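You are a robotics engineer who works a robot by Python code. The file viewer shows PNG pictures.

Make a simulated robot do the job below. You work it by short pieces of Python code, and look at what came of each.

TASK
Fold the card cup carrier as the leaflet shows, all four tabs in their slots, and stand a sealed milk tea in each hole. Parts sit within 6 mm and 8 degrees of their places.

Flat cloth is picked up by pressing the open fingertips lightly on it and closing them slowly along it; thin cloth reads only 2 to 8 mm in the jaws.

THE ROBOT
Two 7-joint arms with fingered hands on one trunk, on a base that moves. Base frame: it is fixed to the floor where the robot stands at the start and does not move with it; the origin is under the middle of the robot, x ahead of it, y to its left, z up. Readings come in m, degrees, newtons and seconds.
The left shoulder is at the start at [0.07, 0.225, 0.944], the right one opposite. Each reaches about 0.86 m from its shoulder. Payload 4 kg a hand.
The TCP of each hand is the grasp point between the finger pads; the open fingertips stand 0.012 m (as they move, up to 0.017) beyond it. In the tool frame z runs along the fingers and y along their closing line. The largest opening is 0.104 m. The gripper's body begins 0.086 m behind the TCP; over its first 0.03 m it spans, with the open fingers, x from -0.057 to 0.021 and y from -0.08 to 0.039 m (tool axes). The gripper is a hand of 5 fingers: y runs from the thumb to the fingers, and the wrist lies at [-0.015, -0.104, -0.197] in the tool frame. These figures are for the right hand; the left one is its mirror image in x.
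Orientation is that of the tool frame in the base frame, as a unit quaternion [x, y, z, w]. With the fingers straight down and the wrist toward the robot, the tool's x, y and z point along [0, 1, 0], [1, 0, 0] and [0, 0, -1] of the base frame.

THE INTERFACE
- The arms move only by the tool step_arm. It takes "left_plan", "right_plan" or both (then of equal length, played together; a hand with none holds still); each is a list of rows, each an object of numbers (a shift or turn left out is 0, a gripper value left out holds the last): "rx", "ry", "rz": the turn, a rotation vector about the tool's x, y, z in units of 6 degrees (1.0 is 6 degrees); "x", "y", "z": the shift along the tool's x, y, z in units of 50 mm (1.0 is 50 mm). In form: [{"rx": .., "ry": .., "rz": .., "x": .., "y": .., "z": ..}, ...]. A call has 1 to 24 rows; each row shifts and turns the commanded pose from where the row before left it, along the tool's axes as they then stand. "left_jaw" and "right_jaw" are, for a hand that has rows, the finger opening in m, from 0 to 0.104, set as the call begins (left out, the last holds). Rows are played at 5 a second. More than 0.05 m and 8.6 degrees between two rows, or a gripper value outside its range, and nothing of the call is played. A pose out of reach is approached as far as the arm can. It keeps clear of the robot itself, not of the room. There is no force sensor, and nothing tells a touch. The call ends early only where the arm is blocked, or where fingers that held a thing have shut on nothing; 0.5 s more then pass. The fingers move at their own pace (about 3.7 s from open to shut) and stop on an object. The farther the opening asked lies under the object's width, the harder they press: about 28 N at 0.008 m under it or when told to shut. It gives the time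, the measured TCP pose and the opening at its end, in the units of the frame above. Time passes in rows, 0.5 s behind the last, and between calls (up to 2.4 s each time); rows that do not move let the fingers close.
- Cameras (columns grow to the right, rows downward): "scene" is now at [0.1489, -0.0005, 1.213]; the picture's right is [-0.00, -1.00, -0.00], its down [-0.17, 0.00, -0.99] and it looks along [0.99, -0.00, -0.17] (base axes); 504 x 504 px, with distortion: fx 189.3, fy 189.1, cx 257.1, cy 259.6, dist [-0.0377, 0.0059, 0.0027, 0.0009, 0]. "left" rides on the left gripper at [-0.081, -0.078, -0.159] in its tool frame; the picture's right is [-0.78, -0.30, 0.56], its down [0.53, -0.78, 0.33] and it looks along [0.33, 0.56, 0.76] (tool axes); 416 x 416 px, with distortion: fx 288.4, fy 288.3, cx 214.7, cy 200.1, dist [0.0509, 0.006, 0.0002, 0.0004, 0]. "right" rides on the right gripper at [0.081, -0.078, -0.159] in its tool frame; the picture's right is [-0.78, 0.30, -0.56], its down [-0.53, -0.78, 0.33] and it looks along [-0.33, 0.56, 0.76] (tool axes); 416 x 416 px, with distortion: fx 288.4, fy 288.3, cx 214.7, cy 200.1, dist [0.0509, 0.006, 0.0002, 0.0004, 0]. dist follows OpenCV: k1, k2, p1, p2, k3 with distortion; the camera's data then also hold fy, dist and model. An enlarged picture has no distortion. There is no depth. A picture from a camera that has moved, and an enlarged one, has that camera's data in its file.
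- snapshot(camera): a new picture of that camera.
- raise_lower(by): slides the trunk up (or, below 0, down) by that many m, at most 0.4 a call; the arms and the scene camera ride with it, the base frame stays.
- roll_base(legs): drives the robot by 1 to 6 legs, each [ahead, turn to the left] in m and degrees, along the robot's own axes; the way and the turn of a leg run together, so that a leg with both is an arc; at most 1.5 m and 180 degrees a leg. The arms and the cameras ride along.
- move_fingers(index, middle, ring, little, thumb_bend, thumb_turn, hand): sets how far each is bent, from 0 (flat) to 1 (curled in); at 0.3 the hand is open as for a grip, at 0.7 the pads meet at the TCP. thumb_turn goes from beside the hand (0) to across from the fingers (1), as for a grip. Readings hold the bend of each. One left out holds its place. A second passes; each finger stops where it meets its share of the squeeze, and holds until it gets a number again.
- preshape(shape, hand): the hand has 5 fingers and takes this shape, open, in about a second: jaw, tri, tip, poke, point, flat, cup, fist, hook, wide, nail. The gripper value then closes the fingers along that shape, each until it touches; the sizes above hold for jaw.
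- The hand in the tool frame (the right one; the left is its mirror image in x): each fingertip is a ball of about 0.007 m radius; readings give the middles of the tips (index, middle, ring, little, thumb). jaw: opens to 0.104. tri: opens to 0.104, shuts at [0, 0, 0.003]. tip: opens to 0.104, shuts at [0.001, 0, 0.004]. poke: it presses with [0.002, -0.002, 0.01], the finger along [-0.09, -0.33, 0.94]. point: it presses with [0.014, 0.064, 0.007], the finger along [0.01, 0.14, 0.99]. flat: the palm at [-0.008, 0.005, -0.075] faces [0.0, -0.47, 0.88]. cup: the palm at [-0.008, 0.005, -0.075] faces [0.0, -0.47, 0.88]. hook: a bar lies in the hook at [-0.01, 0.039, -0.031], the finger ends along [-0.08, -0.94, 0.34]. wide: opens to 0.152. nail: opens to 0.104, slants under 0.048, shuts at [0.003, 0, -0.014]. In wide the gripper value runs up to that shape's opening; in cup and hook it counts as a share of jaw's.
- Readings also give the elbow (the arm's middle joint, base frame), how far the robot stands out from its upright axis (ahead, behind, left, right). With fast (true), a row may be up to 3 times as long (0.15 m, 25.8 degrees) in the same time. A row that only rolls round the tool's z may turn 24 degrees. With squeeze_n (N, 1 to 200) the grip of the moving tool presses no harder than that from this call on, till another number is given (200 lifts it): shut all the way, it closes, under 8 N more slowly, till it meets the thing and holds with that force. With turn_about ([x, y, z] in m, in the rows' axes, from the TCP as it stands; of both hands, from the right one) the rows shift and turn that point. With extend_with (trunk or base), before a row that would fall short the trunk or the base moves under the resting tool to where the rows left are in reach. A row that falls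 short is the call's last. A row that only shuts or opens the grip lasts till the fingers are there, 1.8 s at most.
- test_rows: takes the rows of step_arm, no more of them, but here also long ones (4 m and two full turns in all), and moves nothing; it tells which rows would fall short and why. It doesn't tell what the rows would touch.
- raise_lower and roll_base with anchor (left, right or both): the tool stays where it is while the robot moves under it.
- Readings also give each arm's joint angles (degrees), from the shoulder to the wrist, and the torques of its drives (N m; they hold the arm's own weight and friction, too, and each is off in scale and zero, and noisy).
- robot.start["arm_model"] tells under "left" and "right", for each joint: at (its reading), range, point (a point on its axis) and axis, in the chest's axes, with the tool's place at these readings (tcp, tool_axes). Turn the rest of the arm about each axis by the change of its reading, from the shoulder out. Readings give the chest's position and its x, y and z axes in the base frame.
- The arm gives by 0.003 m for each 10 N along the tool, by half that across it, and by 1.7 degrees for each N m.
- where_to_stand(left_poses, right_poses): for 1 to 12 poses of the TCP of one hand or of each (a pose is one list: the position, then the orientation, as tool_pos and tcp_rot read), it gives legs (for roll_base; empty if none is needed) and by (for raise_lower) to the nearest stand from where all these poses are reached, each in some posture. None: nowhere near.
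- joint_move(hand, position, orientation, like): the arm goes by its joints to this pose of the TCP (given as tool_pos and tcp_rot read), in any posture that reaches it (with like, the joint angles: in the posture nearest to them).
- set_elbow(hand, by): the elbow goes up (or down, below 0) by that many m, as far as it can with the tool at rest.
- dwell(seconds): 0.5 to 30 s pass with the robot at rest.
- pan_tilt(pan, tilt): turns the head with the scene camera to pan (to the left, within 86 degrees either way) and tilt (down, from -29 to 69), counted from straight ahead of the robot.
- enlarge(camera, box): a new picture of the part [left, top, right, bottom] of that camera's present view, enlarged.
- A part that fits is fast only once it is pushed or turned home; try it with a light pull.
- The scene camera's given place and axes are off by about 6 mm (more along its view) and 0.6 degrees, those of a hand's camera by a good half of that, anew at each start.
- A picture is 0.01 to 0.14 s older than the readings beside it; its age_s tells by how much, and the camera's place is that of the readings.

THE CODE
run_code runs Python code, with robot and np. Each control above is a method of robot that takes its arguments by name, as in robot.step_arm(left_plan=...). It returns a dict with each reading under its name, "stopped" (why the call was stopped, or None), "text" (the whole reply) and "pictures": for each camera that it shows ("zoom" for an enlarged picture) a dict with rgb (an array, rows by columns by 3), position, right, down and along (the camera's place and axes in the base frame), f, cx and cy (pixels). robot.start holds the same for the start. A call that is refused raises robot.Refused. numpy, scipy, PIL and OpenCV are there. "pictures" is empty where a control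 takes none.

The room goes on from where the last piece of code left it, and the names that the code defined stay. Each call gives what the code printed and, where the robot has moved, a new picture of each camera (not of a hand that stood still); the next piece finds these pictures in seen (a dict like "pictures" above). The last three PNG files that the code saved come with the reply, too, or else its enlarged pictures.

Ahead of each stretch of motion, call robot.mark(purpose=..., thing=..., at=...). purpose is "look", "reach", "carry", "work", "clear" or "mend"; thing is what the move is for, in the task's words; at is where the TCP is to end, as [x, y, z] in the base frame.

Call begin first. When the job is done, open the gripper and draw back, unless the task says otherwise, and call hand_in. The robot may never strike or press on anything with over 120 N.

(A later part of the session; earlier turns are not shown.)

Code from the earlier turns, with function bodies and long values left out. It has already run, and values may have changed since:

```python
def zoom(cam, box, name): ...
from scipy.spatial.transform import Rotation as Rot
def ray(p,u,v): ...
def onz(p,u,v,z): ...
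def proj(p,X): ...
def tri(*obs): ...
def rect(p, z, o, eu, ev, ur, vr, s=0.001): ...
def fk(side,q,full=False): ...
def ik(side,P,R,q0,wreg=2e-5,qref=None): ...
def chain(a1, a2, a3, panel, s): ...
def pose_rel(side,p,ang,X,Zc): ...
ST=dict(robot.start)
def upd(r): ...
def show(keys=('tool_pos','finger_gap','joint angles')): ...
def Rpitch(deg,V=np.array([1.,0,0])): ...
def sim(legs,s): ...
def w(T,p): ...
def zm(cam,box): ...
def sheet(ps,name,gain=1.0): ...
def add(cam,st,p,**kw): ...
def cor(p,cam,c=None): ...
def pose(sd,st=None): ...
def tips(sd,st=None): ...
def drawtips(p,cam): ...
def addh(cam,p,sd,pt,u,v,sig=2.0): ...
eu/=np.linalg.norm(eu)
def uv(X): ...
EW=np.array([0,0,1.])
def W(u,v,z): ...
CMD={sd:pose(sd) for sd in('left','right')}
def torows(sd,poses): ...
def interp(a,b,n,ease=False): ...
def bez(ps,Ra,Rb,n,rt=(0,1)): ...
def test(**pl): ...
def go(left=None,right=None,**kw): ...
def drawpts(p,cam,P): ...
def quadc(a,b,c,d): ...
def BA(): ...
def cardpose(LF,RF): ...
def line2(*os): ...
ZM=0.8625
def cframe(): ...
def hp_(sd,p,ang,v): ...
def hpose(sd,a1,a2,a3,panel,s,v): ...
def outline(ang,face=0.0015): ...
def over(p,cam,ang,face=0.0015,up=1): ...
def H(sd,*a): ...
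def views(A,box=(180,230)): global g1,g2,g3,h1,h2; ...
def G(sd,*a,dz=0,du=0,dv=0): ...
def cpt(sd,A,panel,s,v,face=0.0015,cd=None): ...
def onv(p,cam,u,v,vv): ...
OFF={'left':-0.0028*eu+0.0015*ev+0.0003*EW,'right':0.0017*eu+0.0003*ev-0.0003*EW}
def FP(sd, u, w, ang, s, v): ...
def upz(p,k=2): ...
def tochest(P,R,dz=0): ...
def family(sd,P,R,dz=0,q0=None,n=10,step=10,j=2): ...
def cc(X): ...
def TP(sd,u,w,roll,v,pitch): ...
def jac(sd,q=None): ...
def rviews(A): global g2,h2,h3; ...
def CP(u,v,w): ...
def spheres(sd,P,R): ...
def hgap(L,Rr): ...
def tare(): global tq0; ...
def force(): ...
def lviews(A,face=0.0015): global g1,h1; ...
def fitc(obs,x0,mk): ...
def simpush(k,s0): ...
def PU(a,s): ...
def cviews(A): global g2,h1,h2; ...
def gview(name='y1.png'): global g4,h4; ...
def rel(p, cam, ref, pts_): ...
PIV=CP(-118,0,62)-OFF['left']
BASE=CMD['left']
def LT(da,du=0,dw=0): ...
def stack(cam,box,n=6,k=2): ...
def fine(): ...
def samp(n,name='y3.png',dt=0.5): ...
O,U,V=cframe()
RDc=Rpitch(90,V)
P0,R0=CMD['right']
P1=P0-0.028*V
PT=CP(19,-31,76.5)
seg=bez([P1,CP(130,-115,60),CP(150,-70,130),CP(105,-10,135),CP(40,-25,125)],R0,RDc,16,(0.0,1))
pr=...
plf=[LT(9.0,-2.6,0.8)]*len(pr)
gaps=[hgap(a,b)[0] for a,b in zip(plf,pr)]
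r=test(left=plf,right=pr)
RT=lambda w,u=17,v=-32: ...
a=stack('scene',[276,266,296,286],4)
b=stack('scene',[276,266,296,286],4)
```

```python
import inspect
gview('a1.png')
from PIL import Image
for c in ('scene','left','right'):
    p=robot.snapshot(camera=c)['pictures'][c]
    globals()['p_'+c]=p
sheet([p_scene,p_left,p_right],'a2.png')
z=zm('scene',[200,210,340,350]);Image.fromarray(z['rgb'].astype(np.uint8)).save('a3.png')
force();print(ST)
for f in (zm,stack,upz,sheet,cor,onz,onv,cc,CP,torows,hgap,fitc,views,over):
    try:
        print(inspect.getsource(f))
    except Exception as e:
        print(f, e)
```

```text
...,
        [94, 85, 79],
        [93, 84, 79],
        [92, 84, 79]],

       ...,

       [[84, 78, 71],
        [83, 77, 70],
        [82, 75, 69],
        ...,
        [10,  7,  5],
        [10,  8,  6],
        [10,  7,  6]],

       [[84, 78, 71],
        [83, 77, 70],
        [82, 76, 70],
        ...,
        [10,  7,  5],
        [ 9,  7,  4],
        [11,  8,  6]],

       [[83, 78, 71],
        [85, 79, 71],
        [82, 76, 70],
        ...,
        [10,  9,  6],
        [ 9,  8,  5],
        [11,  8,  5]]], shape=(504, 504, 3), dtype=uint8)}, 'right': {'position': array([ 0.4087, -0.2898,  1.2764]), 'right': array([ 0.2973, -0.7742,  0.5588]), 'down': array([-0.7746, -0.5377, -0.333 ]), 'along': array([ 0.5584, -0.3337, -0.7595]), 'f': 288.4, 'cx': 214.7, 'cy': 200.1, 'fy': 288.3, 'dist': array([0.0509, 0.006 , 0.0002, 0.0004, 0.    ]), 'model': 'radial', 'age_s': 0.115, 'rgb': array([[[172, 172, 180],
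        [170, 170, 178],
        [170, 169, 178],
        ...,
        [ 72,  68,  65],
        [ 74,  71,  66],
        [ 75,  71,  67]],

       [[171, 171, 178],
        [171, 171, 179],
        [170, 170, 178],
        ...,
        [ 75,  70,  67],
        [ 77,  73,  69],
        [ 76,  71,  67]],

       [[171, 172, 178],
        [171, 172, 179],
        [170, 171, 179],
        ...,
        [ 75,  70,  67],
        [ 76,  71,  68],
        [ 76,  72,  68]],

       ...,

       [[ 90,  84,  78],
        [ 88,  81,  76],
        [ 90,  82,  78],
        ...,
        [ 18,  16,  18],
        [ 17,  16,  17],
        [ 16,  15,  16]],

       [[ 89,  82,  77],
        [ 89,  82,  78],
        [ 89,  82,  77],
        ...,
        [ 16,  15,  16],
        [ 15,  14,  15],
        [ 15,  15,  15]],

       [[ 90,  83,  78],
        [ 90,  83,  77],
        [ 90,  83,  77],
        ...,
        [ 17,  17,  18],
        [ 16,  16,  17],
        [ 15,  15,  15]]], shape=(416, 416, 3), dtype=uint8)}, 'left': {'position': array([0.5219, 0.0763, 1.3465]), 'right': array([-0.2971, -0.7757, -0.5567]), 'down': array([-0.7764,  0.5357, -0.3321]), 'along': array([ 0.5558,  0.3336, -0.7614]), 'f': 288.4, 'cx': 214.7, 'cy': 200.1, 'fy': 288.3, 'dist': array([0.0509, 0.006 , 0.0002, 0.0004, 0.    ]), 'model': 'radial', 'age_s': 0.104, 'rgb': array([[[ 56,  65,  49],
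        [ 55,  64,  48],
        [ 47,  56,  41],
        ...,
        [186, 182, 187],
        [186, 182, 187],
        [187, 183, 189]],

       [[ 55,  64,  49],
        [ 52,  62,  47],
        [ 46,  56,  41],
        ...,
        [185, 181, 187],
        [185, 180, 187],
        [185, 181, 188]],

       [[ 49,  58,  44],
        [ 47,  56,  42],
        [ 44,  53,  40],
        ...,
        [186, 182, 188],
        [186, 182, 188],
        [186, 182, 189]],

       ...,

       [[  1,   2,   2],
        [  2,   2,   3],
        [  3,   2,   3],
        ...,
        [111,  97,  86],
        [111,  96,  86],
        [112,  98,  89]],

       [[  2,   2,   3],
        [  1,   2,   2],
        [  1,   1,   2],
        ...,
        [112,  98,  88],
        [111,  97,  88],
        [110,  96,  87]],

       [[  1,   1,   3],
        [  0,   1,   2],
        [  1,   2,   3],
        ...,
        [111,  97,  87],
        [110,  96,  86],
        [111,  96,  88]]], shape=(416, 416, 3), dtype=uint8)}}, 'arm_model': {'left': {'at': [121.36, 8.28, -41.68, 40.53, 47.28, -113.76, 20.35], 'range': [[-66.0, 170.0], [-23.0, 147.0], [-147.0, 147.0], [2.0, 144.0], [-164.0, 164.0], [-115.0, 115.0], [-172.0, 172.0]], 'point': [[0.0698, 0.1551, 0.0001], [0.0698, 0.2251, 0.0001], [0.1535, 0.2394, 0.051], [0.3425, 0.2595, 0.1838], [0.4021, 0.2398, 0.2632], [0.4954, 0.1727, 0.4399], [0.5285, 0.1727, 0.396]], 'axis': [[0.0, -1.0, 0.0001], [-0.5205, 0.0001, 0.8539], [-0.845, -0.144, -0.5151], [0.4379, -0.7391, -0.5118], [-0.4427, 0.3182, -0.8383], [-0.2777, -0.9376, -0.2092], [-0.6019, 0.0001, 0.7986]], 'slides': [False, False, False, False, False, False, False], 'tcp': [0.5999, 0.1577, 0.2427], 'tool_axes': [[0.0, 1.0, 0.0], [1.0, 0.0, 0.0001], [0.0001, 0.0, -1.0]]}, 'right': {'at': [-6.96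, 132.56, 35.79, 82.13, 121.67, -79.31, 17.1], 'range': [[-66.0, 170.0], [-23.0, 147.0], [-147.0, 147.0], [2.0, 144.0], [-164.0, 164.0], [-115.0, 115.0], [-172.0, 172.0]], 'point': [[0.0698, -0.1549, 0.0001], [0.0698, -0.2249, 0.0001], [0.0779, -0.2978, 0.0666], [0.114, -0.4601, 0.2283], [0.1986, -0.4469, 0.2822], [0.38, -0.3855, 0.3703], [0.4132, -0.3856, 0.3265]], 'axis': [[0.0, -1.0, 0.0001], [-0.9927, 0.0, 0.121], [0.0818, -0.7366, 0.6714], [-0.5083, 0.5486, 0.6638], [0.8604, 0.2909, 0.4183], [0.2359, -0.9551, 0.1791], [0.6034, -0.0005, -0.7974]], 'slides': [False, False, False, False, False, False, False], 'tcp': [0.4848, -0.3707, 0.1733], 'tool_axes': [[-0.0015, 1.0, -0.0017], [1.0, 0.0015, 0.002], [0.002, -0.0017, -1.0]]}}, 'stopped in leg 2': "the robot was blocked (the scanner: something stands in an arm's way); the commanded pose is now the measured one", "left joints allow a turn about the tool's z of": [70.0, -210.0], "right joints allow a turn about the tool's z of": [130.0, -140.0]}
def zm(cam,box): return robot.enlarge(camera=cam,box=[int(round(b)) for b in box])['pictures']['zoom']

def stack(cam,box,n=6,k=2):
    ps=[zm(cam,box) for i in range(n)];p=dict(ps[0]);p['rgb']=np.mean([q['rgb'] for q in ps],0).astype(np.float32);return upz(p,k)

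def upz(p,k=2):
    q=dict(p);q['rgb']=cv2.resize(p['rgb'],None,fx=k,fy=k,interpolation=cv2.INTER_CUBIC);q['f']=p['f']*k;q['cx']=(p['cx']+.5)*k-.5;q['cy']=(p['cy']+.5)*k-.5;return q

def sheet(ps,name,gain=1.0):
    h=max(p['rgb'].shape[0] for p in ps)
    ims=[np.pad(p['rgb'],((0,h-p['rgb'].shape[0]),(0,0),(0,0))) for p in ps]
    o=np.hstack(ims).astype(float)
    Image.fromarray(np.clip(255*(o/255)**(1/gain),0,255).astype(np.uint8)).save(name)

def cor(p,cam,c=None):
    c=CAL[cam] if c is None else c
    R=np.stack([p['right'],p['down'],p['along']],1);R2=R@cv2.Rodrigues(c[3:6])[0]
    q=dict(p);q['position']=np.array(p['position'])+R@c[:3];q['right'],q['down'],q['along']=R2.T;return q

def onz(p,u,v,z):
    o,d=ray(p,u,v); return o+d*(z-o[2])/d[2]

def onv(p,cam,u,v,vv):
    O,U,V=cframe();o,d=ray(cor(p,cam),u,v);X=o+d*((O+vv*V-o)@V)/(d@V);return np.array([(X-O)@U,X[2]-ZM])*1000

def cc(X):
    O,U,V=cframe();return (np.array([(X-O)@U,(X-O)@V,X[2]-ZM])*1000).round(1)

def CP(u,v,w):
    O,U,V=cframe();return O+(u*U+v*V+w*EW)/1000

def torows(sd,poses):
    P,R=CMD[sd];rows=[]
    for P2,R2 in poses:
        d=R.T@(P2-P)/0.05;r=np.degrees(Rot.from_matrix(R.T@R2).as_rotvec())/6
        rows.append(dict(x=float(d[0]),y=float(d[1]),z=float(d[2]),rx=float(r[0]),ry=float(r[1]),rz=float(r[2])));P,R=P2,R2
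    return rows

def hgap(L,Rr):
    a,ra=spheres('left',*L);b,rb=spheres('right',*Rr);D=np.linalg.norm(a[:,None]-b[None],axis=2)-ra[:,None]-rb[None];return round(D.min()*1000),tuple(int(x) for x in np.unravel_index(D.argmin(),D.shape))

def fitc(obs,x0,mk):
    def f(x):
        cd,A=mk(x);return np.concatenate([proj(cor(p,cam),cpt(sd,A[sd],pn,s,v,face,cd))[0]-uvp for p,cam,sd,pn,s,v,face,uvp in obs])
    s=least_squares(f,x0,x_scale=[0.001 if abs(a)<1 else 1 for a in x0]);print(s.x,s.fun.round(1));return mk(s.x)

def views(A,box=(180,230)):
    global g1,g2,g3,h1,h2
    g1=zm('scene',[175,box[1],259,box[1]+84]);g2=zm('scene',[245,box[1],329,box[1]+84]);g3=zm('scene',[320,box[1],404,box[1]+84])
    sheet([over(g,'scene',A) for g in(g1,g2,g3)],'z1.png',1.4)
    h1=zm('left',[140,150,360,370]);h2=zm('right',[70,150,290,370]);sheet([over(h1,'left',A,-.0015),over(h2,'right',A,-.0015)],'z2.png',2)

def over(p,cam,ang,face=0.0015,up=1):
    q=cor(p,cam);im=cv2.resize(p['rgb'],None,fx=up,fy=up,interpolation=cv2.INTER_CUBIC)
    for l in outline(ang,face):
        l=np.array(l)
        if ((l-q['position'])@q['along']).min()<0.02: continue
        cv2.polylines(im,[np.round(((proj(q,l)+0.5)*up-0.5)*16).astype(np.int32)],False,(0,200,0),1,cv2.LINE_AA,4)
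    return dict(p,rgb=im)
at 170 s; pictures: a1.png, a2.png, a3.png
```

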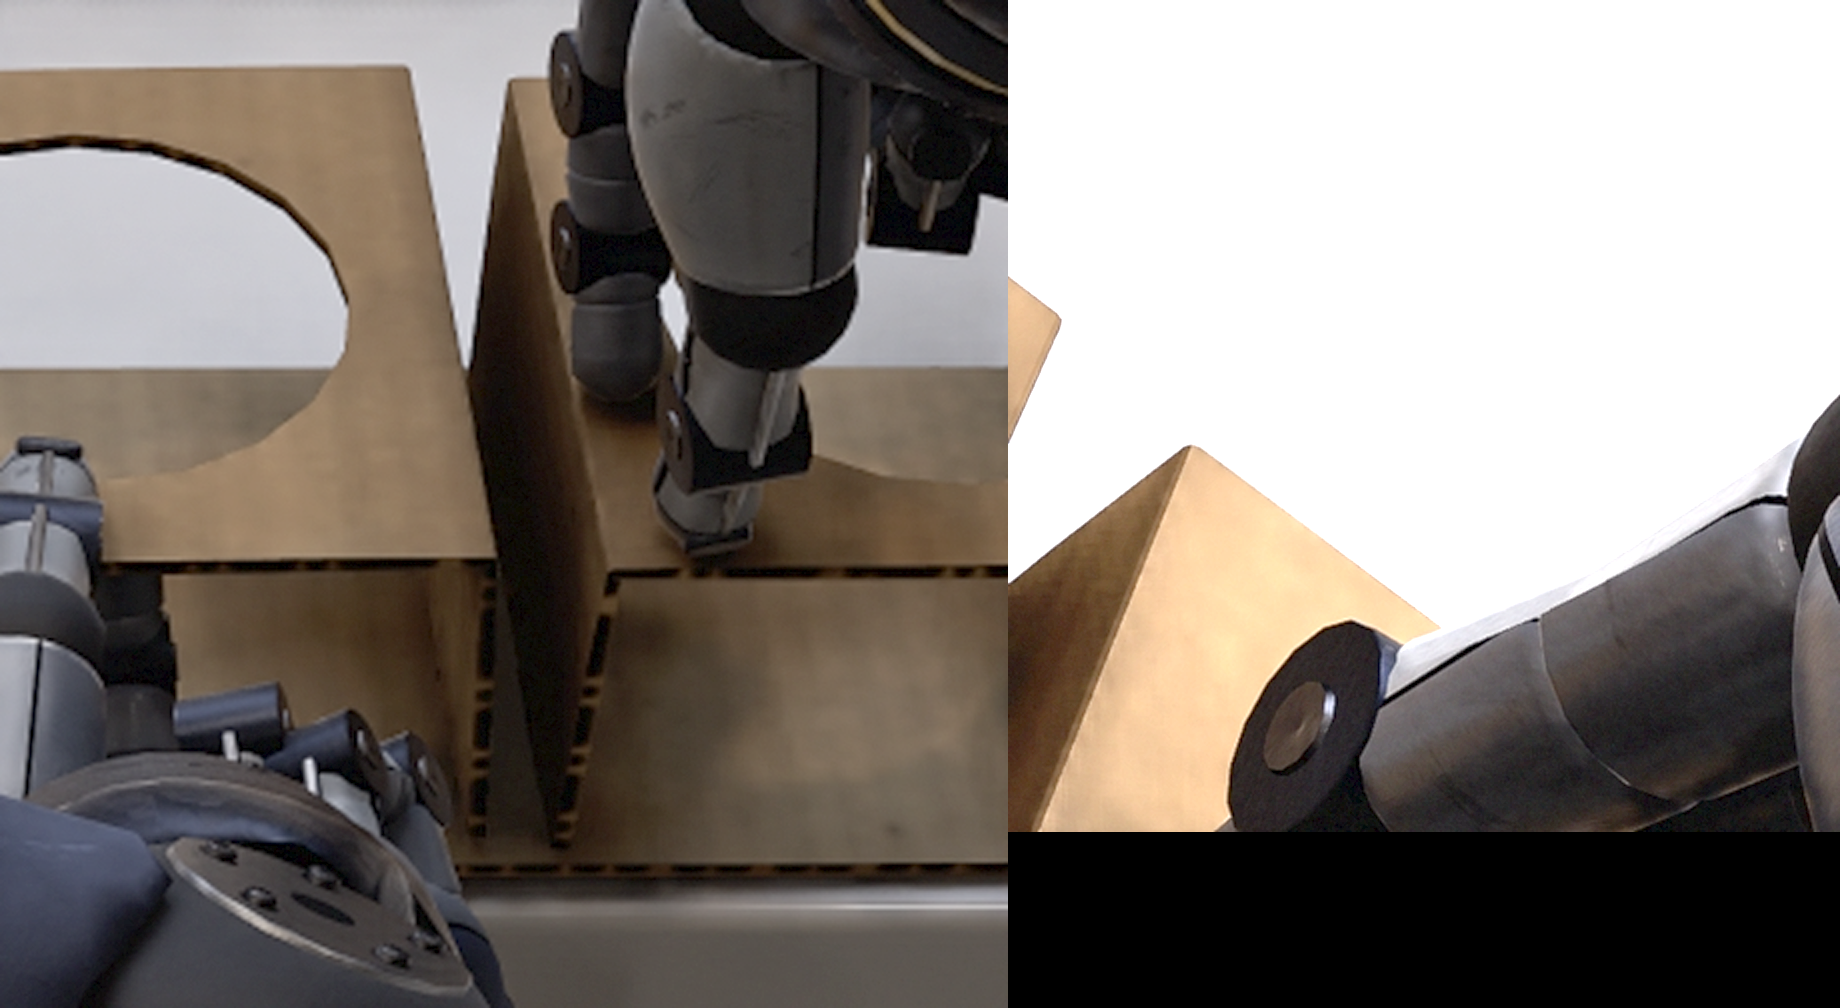

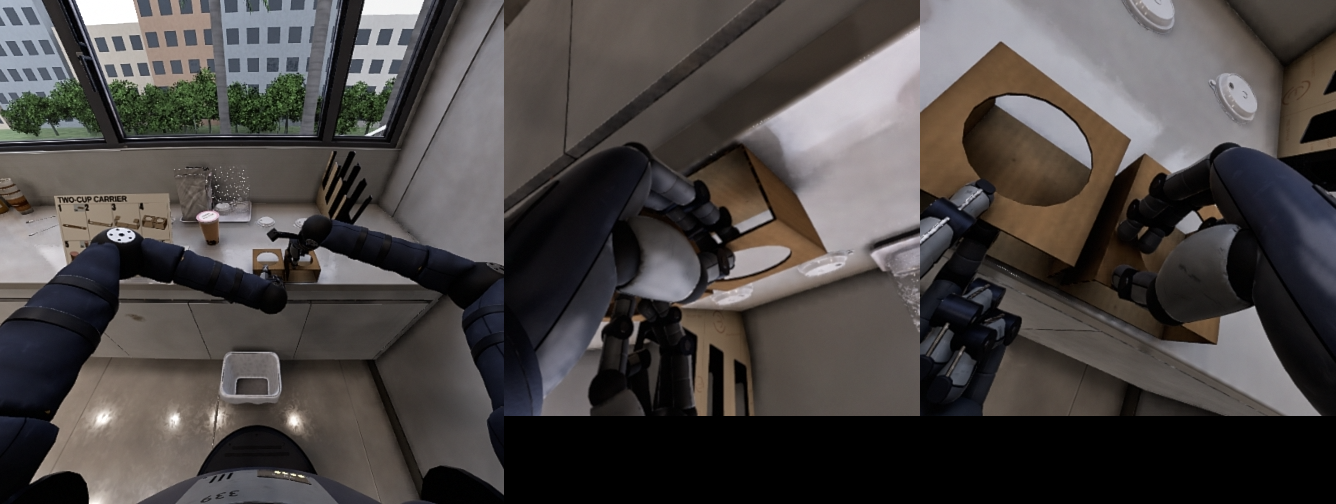

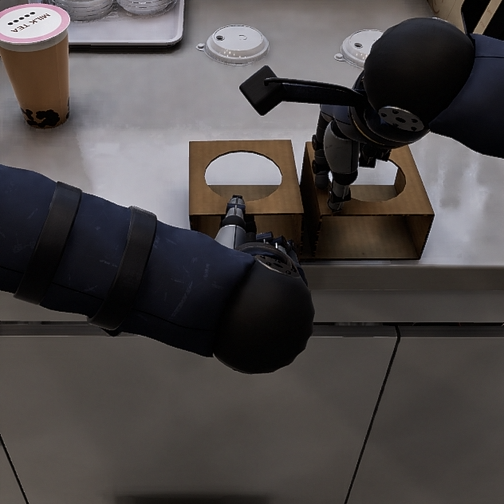

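```python
rel(g4,'scene',(562,847),dict(Lb=(479,838,-53.2),Lt=(488,565,-56),Rt=(614,574,-56)))
a=stack('scene',[276,266,296,286],6)
sheet([dict(rgb=np.clip(255*(np.clip(a['rgb'],0,255)/160)**(1/1.5),0,255))],'a4.png')
b=stack('right',[110,240,200,330],6)
sheet([dict(rgb=np.clip(255*(np.clip(b['rgb'],0,255)/100)**(1/1.5),0,255))],'a5.png')
force()
print(cc(PIV),cc(BASE[0]),cc(CMD['left'][0]),cc(pose('left')[0]))
print([cc(np.array(t)) for t in tips('left')])
```

```text
scene dv 2.8 ref [5.8 1.5] {'Lb': array([-6.5,  3.5]), 'Lt': array([-11.3,  64.5]), 'Rt': array([ 6.8, 62.7])}
left F [ 0.4  0.7 -9.1] tcp [-75.4 -50.3  67.8] [[-0.009, 0.006, 0.0046], [0.0088, 0.0082, 0.0041]] [0.0013, -0.0062, 0.0023]
right F [ 1.6 -1.  13.7] tcp [ 18.4 -32.6  77.1] [[0.0093, 0.0144, 0.0043], [-0.0088, 0.0142, 0.004]] [-0.0004, -0.0154, 0.0029]
[-114.8   -1.2   61.5] [-72.  -49.7  68.4] [-74.5 -49.7  69.2] [-75.4 -50.3  67.8]
[array([-83.5, -45.6,  60.7]), array([-65.5, -46. ,  61. ]), array([ -50.3, -116.4,   74.5]), array([ -38.5, -120.2,   77.6]), array([-74.9, -48.1,  74.2])]
at 170 s; pictures: a4.png, a5.png
```

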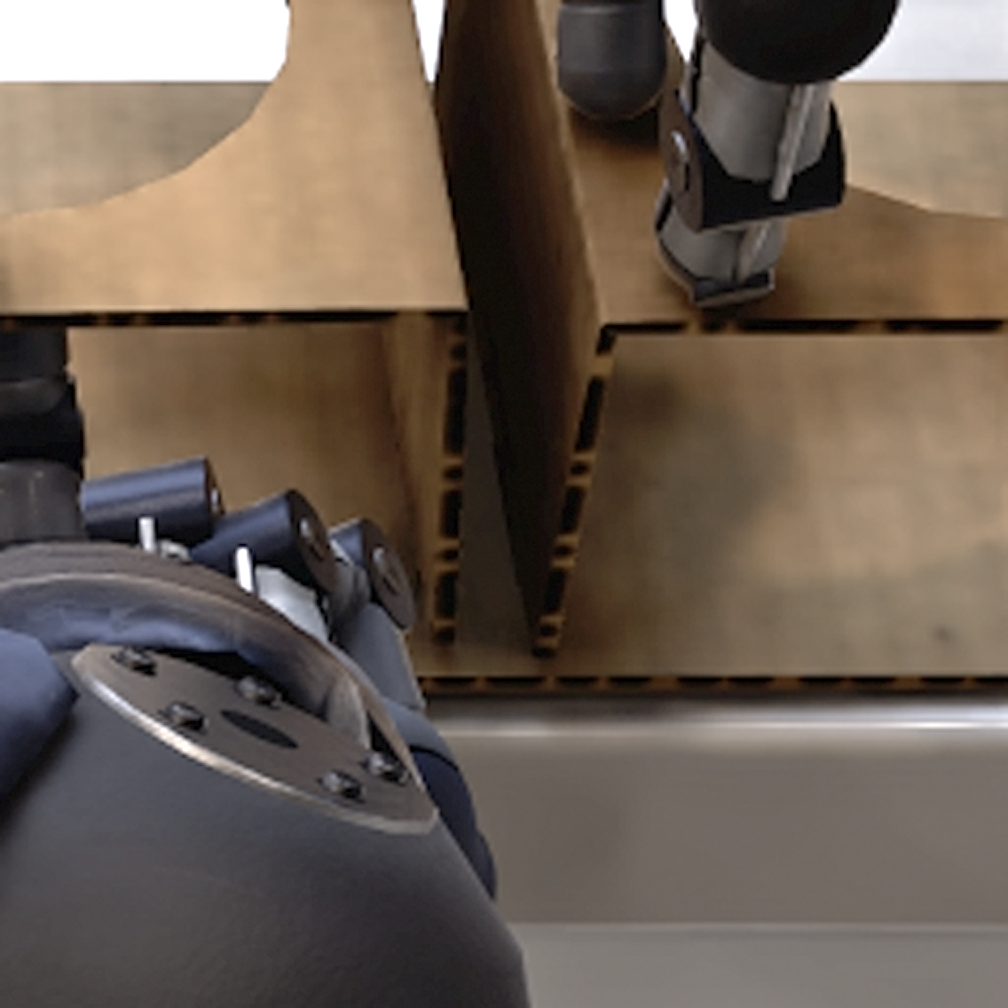

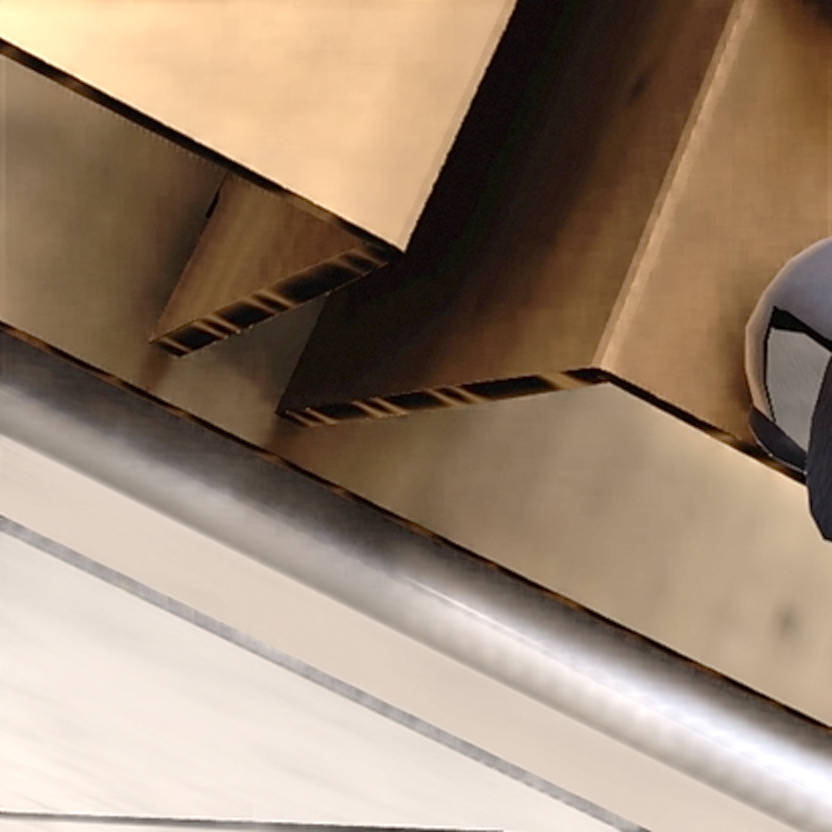

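```python
robot.mark(purpose='mend',thing='left tabs of the card cup carrier',at=LT(-1.5,-2.6,2.2)[0].tolist())
n=6
L=[LT(1-2.5*max(0,(i-1)/(n-1)),-2.6,1.5+0.7*max(0,(i-1)/(n-1))) for i in range(1,n+1)]
Rr=[RT(69.5-3.5*min(1,i/3)) for i in range(1,n+1)]
print(hgap(L[-1],Rr[-1]))
r=go(left=L,right=Rr)
force();gview('a6.png')
```

```text
(49, (8, 7))
left at [-0.1834 -0.1182  0.9344] err mm [-1.7 -0.5  0.2] deg [ 0.3 -0.2 -0.2] gap 0.0 q [89.7, 7.9, -114.6, 100.7, 26.5, -73.3, -58.9] tq [14.04, -0.68, 7.33, 2.18, -0.74, -0.15, 0.14]
right at [-0.0884 -0.0996  0.9377] err mm [ 1.7 -0.1  9.2] deg [0.1 0.6 0.1] gap 0.0143 q [79.5, 36.8, -82.6, 98.0, 49.2, -74.5, 65.1] tq [8.71, 0.58, 1.24, 0.65, 0.55, -0.37, -0.16]
t 172.1 chest [0.1296, -0.3322, 1.1736] ["left joints allow a turn about the tool's z of: [70.0, -210.0]", "right joints allow a turn about the tool's z of: [130.0, -140.0]"]
left F [-0.8  3.2 -0.2] tcp [-76.5 -50.2  71.9] [[-0.009, 0.006, 0.0046], [0.0079, 0.0061, 0.0025]] [-0.0005, -0.007, 0.0028]
right F [ 0.4  0.2 14.7] tcp [ 18.7 -32.1  75.2] [[0.0093, 0.0144, 0.0043], [-0.0088, 0.0142, 0.004]] [0.0002, -0.0169, 0.0028]
at 172 s; pictures: scene, left, a6.png
```

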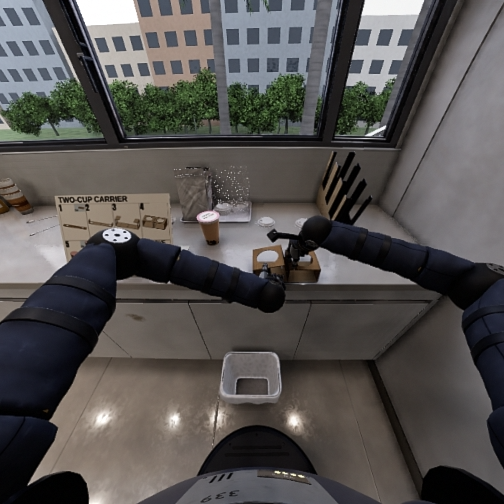

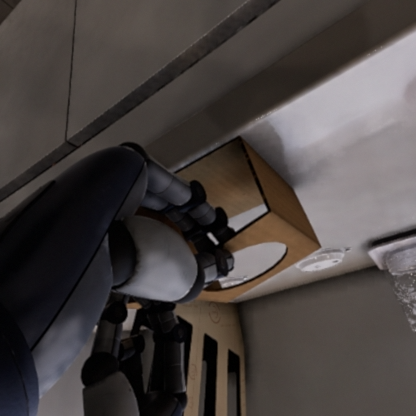

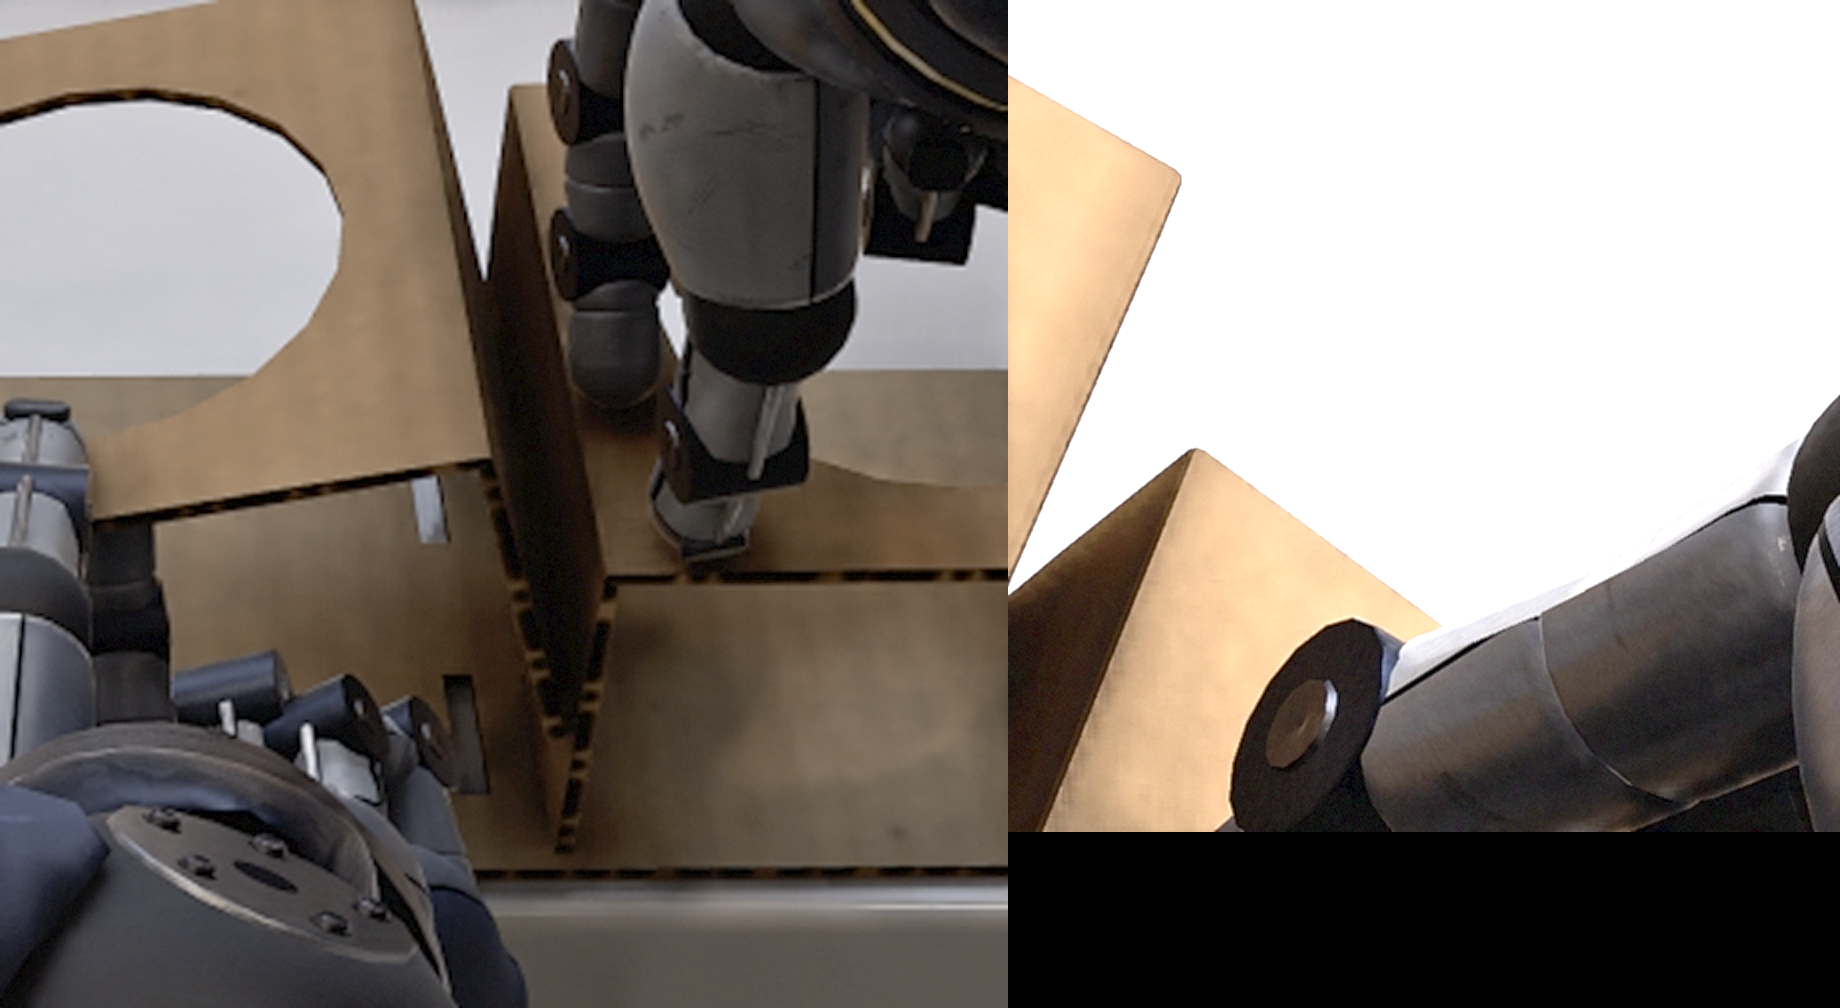

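```python
o=rel(g4,'scene',(564,853),dict(Lb=(558,738,-53.2),Lt=(485,464,-56),Lm=(100,525,-56),Rt=(612,580,-56),Rm=(1000,573,-56)))
d=o['Lt']-o['Lm'];e=o['Lb']-o['Lt'];print('top tilt',np.degrees(np.arctan2(d[1],d[0])),'wall',np.degrees(np.arctan2(e[0],-e[1])),np.linalg.norm(e))
q=cor(g4,'scene')
for px in [(443,676),(471,675),(490,793),(460,795),(420,544),(451,542),(564,853)]:
    print(px,cc(onz(q,*px,ZM+0.0015)))
print([cc(np.array(t)) for t in tips('left')])
b=stack('right',[110,210,220,320],4)
sheet([dict(rgb=np.clip(255*(np.clip(b['rgb'],0,255)/100)**(1/1.5),0,255))],'a7.png')
```

```text
scene dv 1.5 ref [5.7 1.5] {'Lb': array([ 2.7, 26.9]), 'Lt': array([-14.1,  85.4]), 'Lm': array([-67.3,  73.5]), 'Rt': array([ 6.2, 62.7]), 'Rm': array([61.3, 64.2])}
top tilt 12.608606793366244 wall 16.022979847428463 60.8645216854614
(443, 676) [ -9.  -14.4   1.5]
(471, 675) [ -4.5 -14.2   1.5]
(490, 793) [ -4.2 -39.4   1.5]
(460, 795) [ -8.9 -39.8   1.5]
(420, 544) [-9.7 15.4  1.5]
(451, 542) [-4.6 15.9  1.5]
(564, 853) [  5.7 -51.7   1.5]
[array([-84.2, -45.5,  64.4]), array([-67.6, -47.6,  67.4]), array([ -51.7, -116.3,   79.4]), array([ -40.1, -120.2,   83.1]), array([-78.3, -47.6,  78.7])]
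at 172 s; pictures: a7.png
```

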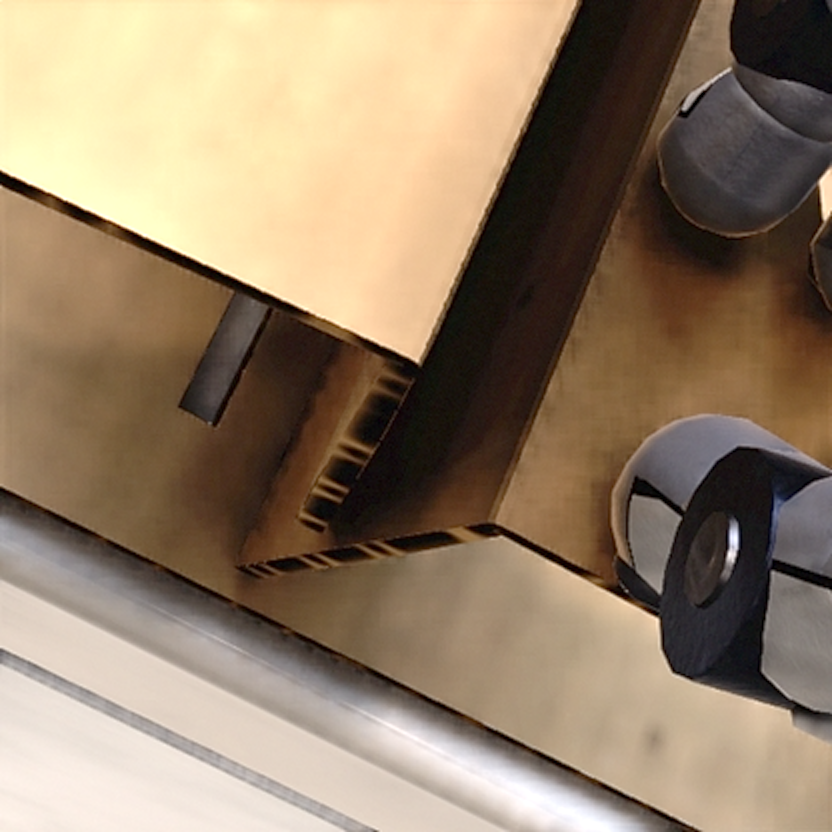

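```python
robot.mark(purpose='mend',thing='left tabs of the card cup carrier',at=LT(7,0,0.8)[0].tolist())
path=[(-1.2,-0.8,2.1),(-0.7,1.5,1.9),(0,3.5,1.7),(1,4.6,1.5),(2,4.6,1.3),(3.2,3.8,1.1),(4.4,2.6,1.0),(5.5,1.4,0.9),(6.4,0.5,0.8),(7,0,0.8)]
L=[LT(*p) for p in path];n=len(L)
Rr=[RT(66+5*min(1,i/5)) for i in range(1,n+1)]
r=go(left=L,right=Rr,squeeze_n=10)
force();gview('a8.png')
```

```text
left at [-0.1806 -0.1167  0.9258] err mm [-2.2  1.  -0.6] deg [0.3 0.1 0.1] gap 0.0008 q [90.1, 3.7, -116.6, 97.1, 30.1, -76.6, -64.5] tq [14.26, 0.33, 7.17, 0.08, -0.82, -0.36, 0.01]
right at [-0.0884 -0.1006  0.9372] err mm [ 1.6 -1.1  3.7] deg [-0.   0.5 -0.1] gap 0.0143 q [80.4, 36.9, -84.0, 98.1, 49.6, -74.0, 65.7] tq [13.09, 1.21, 4.27, 0.63, 0.08, -0.26, -0.14]
t 175.3 chest [0.1298, -0.3322, 1.1735] ["left joints allow a turn about the tool's z of: [60.0, -220.0]", "right joints allow a turn about the tool's z of: [130.0, -140.0]"]
left F [-0.6 -2.1  1.4] tcp [-73.6 -48.7  63.3] [[-0.0088, 0.0054, 0.0033], [0.0088, 0.0061, 0.0025]] [-0.0005, -0.007, 0.0028]
right F [-1.   1.5  6.4] tcp [ 18.6 -33.1  74.7] [[0.0089, 0.0117, 0.0025], [-0.0084, 0.0128, 0.0022]] [0.0001, -0.0112, 0.0016]
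at 175 s; pictures: scene, left, a8.png
```

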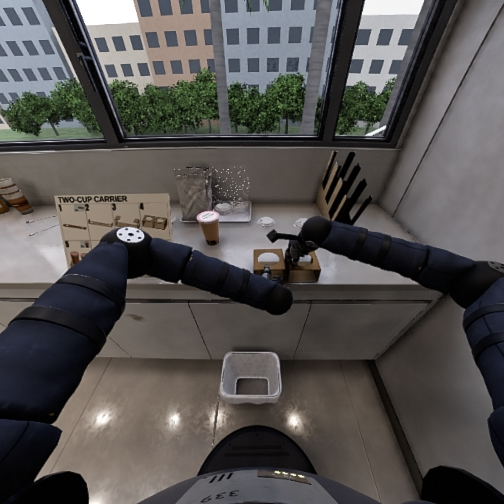

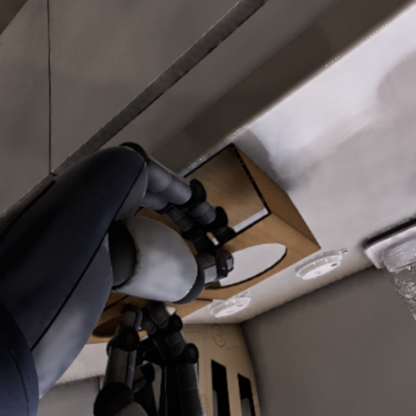

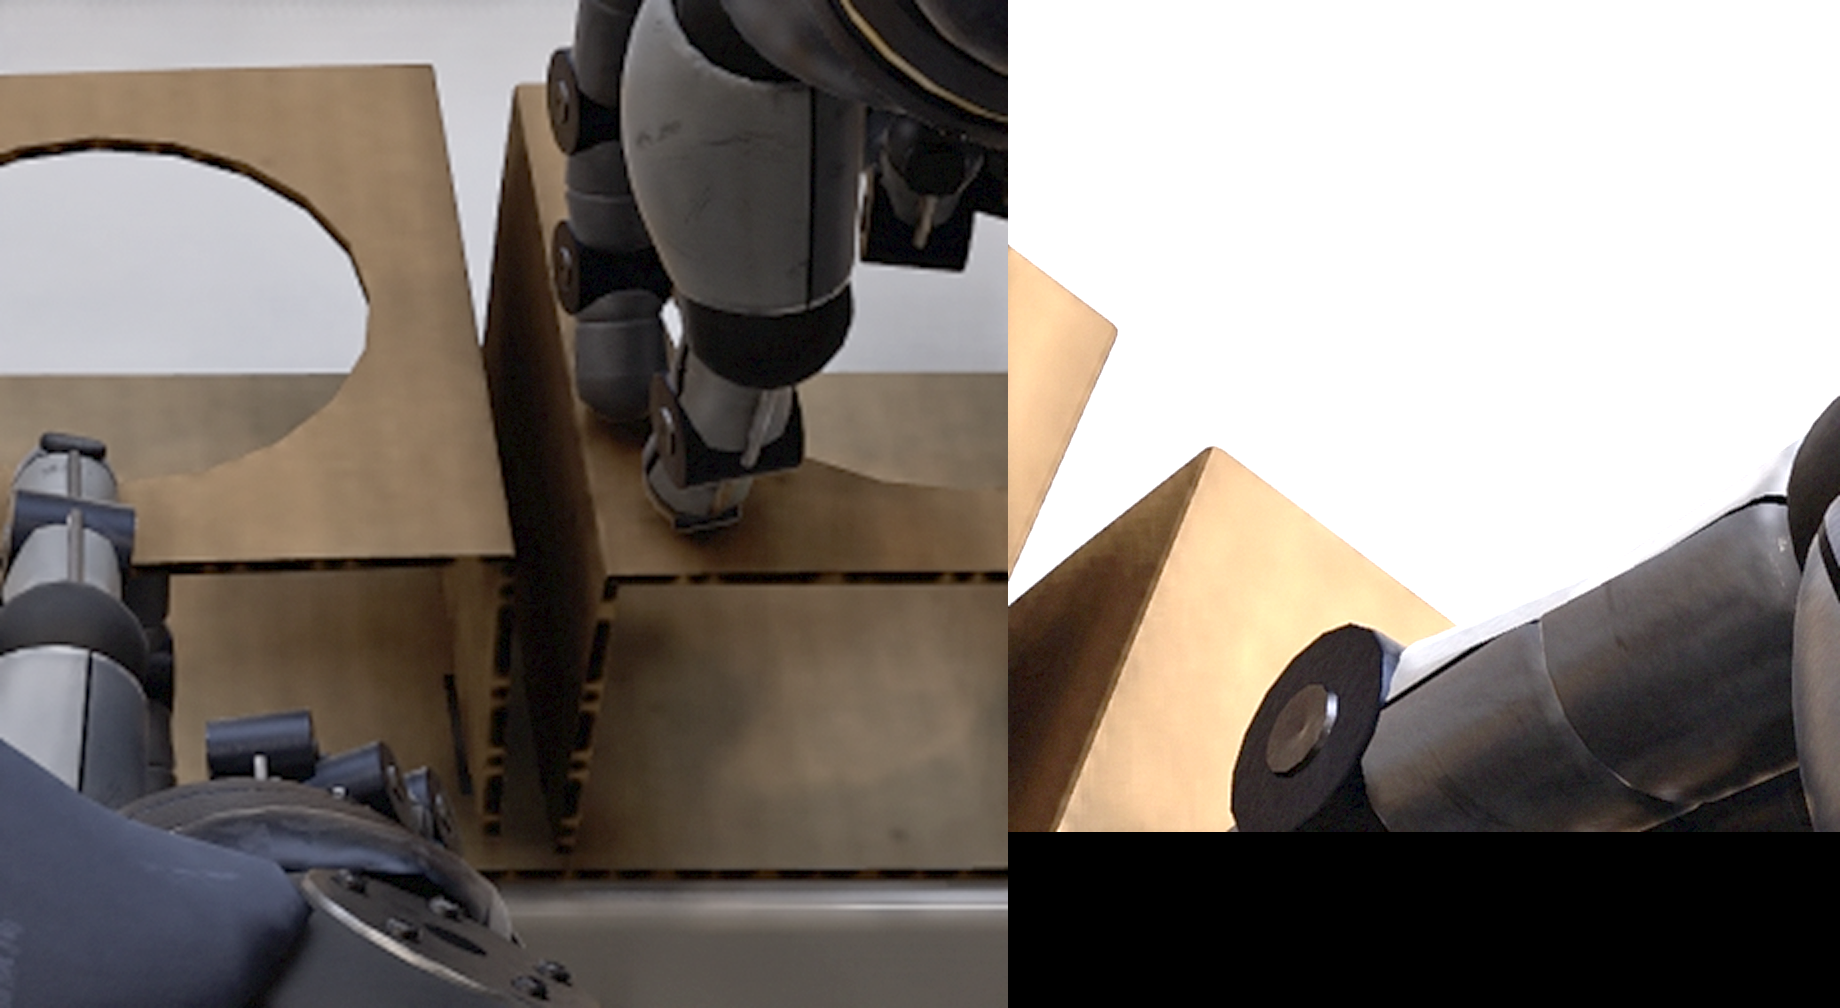

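```python
o=rel(g4,'scene',(565,854),dict(Lb=(492,835,-53.2),Lt=(506,560,-56),Lm=(140,570,-56),Rt=(612,581,-56),Rm=(1000,577,-56)))
d=o['Lt']-o['Lm'];e=o['Lb']-o['Lt'];print('top tilt',np.degrees(np.arctan2(d[1],d[0])),'wall',np.degrees(np.arctan2(e[0],-e[1])),np.linalg.norm(e))
a=stack('scene',[276,266,296,286],6)
sheet([dict(rgb=np.clip(255*(np.clip(a['rgb'],0,255)/160)**(1/1.5),0,255))],'a9.png')
b=stack('right',[110,240,200,330],6)
sheet([dict(rgb=np.clip(255*(np.clip(b['rgb'],0,255)/100)**(1/1.5),0,255))],'b1.png')
```

```text
scene dv 1.2 ref [5.8 1.5] {'Lb': array([-5.2,  5.8]), 'Lt': array([-9.5, 66.9]), 'Lm': array([-61.3,  64.8]), 'Rt': array([ 6.1, 62.7]), 'Rm': array([61.3, 63.6])}
top tilt 2.3215305898327285 wall 4.025635178574649 61.251122438694956
at 175 s; pictures: a9.png, b1.png
```

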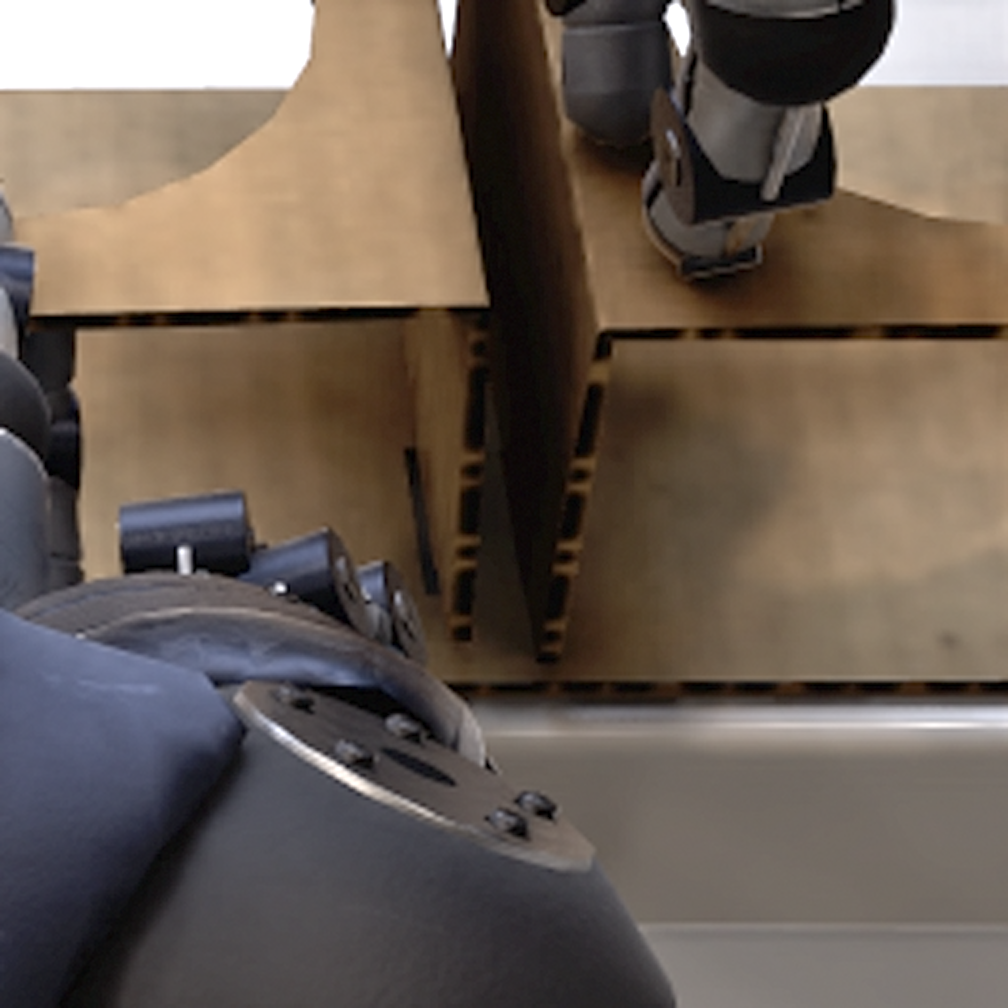

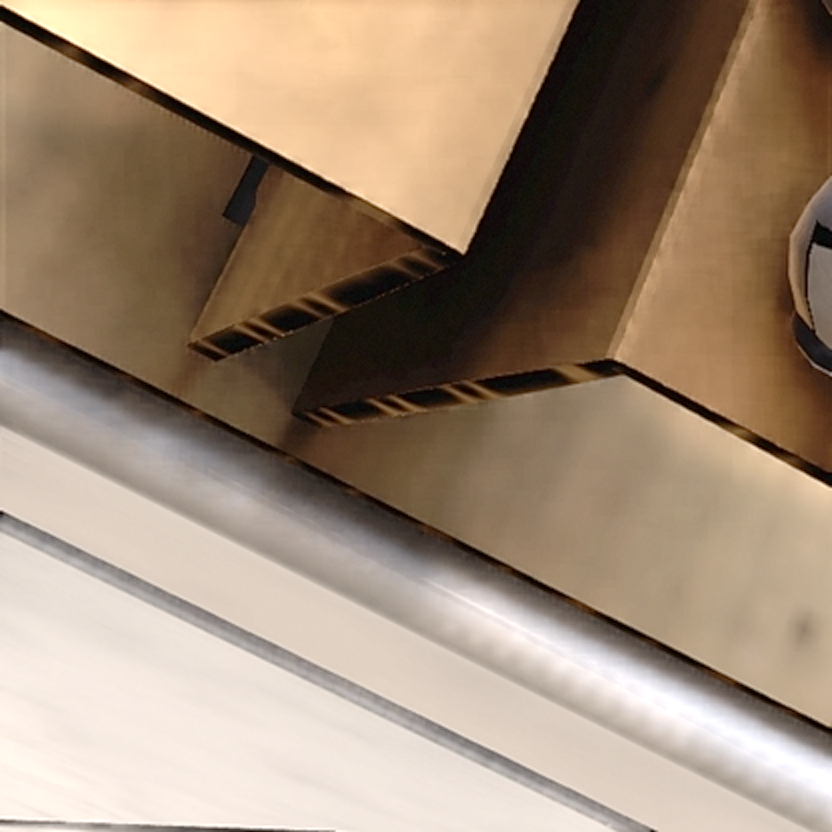

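```python
robot.mark(purpose='work',thing='left tabs into their slots',at=LT(8.2,0.2,0.8)[0].tolist())
r=go(left=[LT(7.4,0,0.8),LT(7.8,0.1,0.8),LT(8.2,0.2,0.8)])
force();gview('b2.png')
b=stack('right',[110,240,200,330],4)
sheet([dict(rgb=np.clip(255*(np.clip(b['rgb'],0,255)/100)**(1/1.5),0,255))],'b3.png')
```

```text
left at [-0.1805 -0.1159  0.9231] err mm [-2.3  1.8 -2.4] deg [ 0.5  0.1 -0.3] gap 0.0008 q [90.2, 3.3, -116.9, 96.8, 30.3, -77.0, -64.9] tq [14.17, -0.48, 6.54, 0.11, -0.82, -0.35, 0.11]
t 176.4 chest [0.1301, -0.3322, 1.1735] ["left joints allow a turn about the tool's z of: [60.0, -220.0]"]
left F [-0.5 -1.6  1.6] tcp [-73.6 -47.9  60.6] [[-0.0088, 0.0054, 0.0033], [0.0088, 0.0061, 0.0025]] [-0.0005, -0.007, 0.0028]
right F [-0.1  1.2  7.7] tcp [ 17.2 -31.7  75.8] [[0.0079, 0.0153, 0.0037], [-0.0083, 0.0138, 0.003]] [0.0002, -0.0158, 0.0029]
at 176 s; pictures: scene, left, b2.png, b3.png
```

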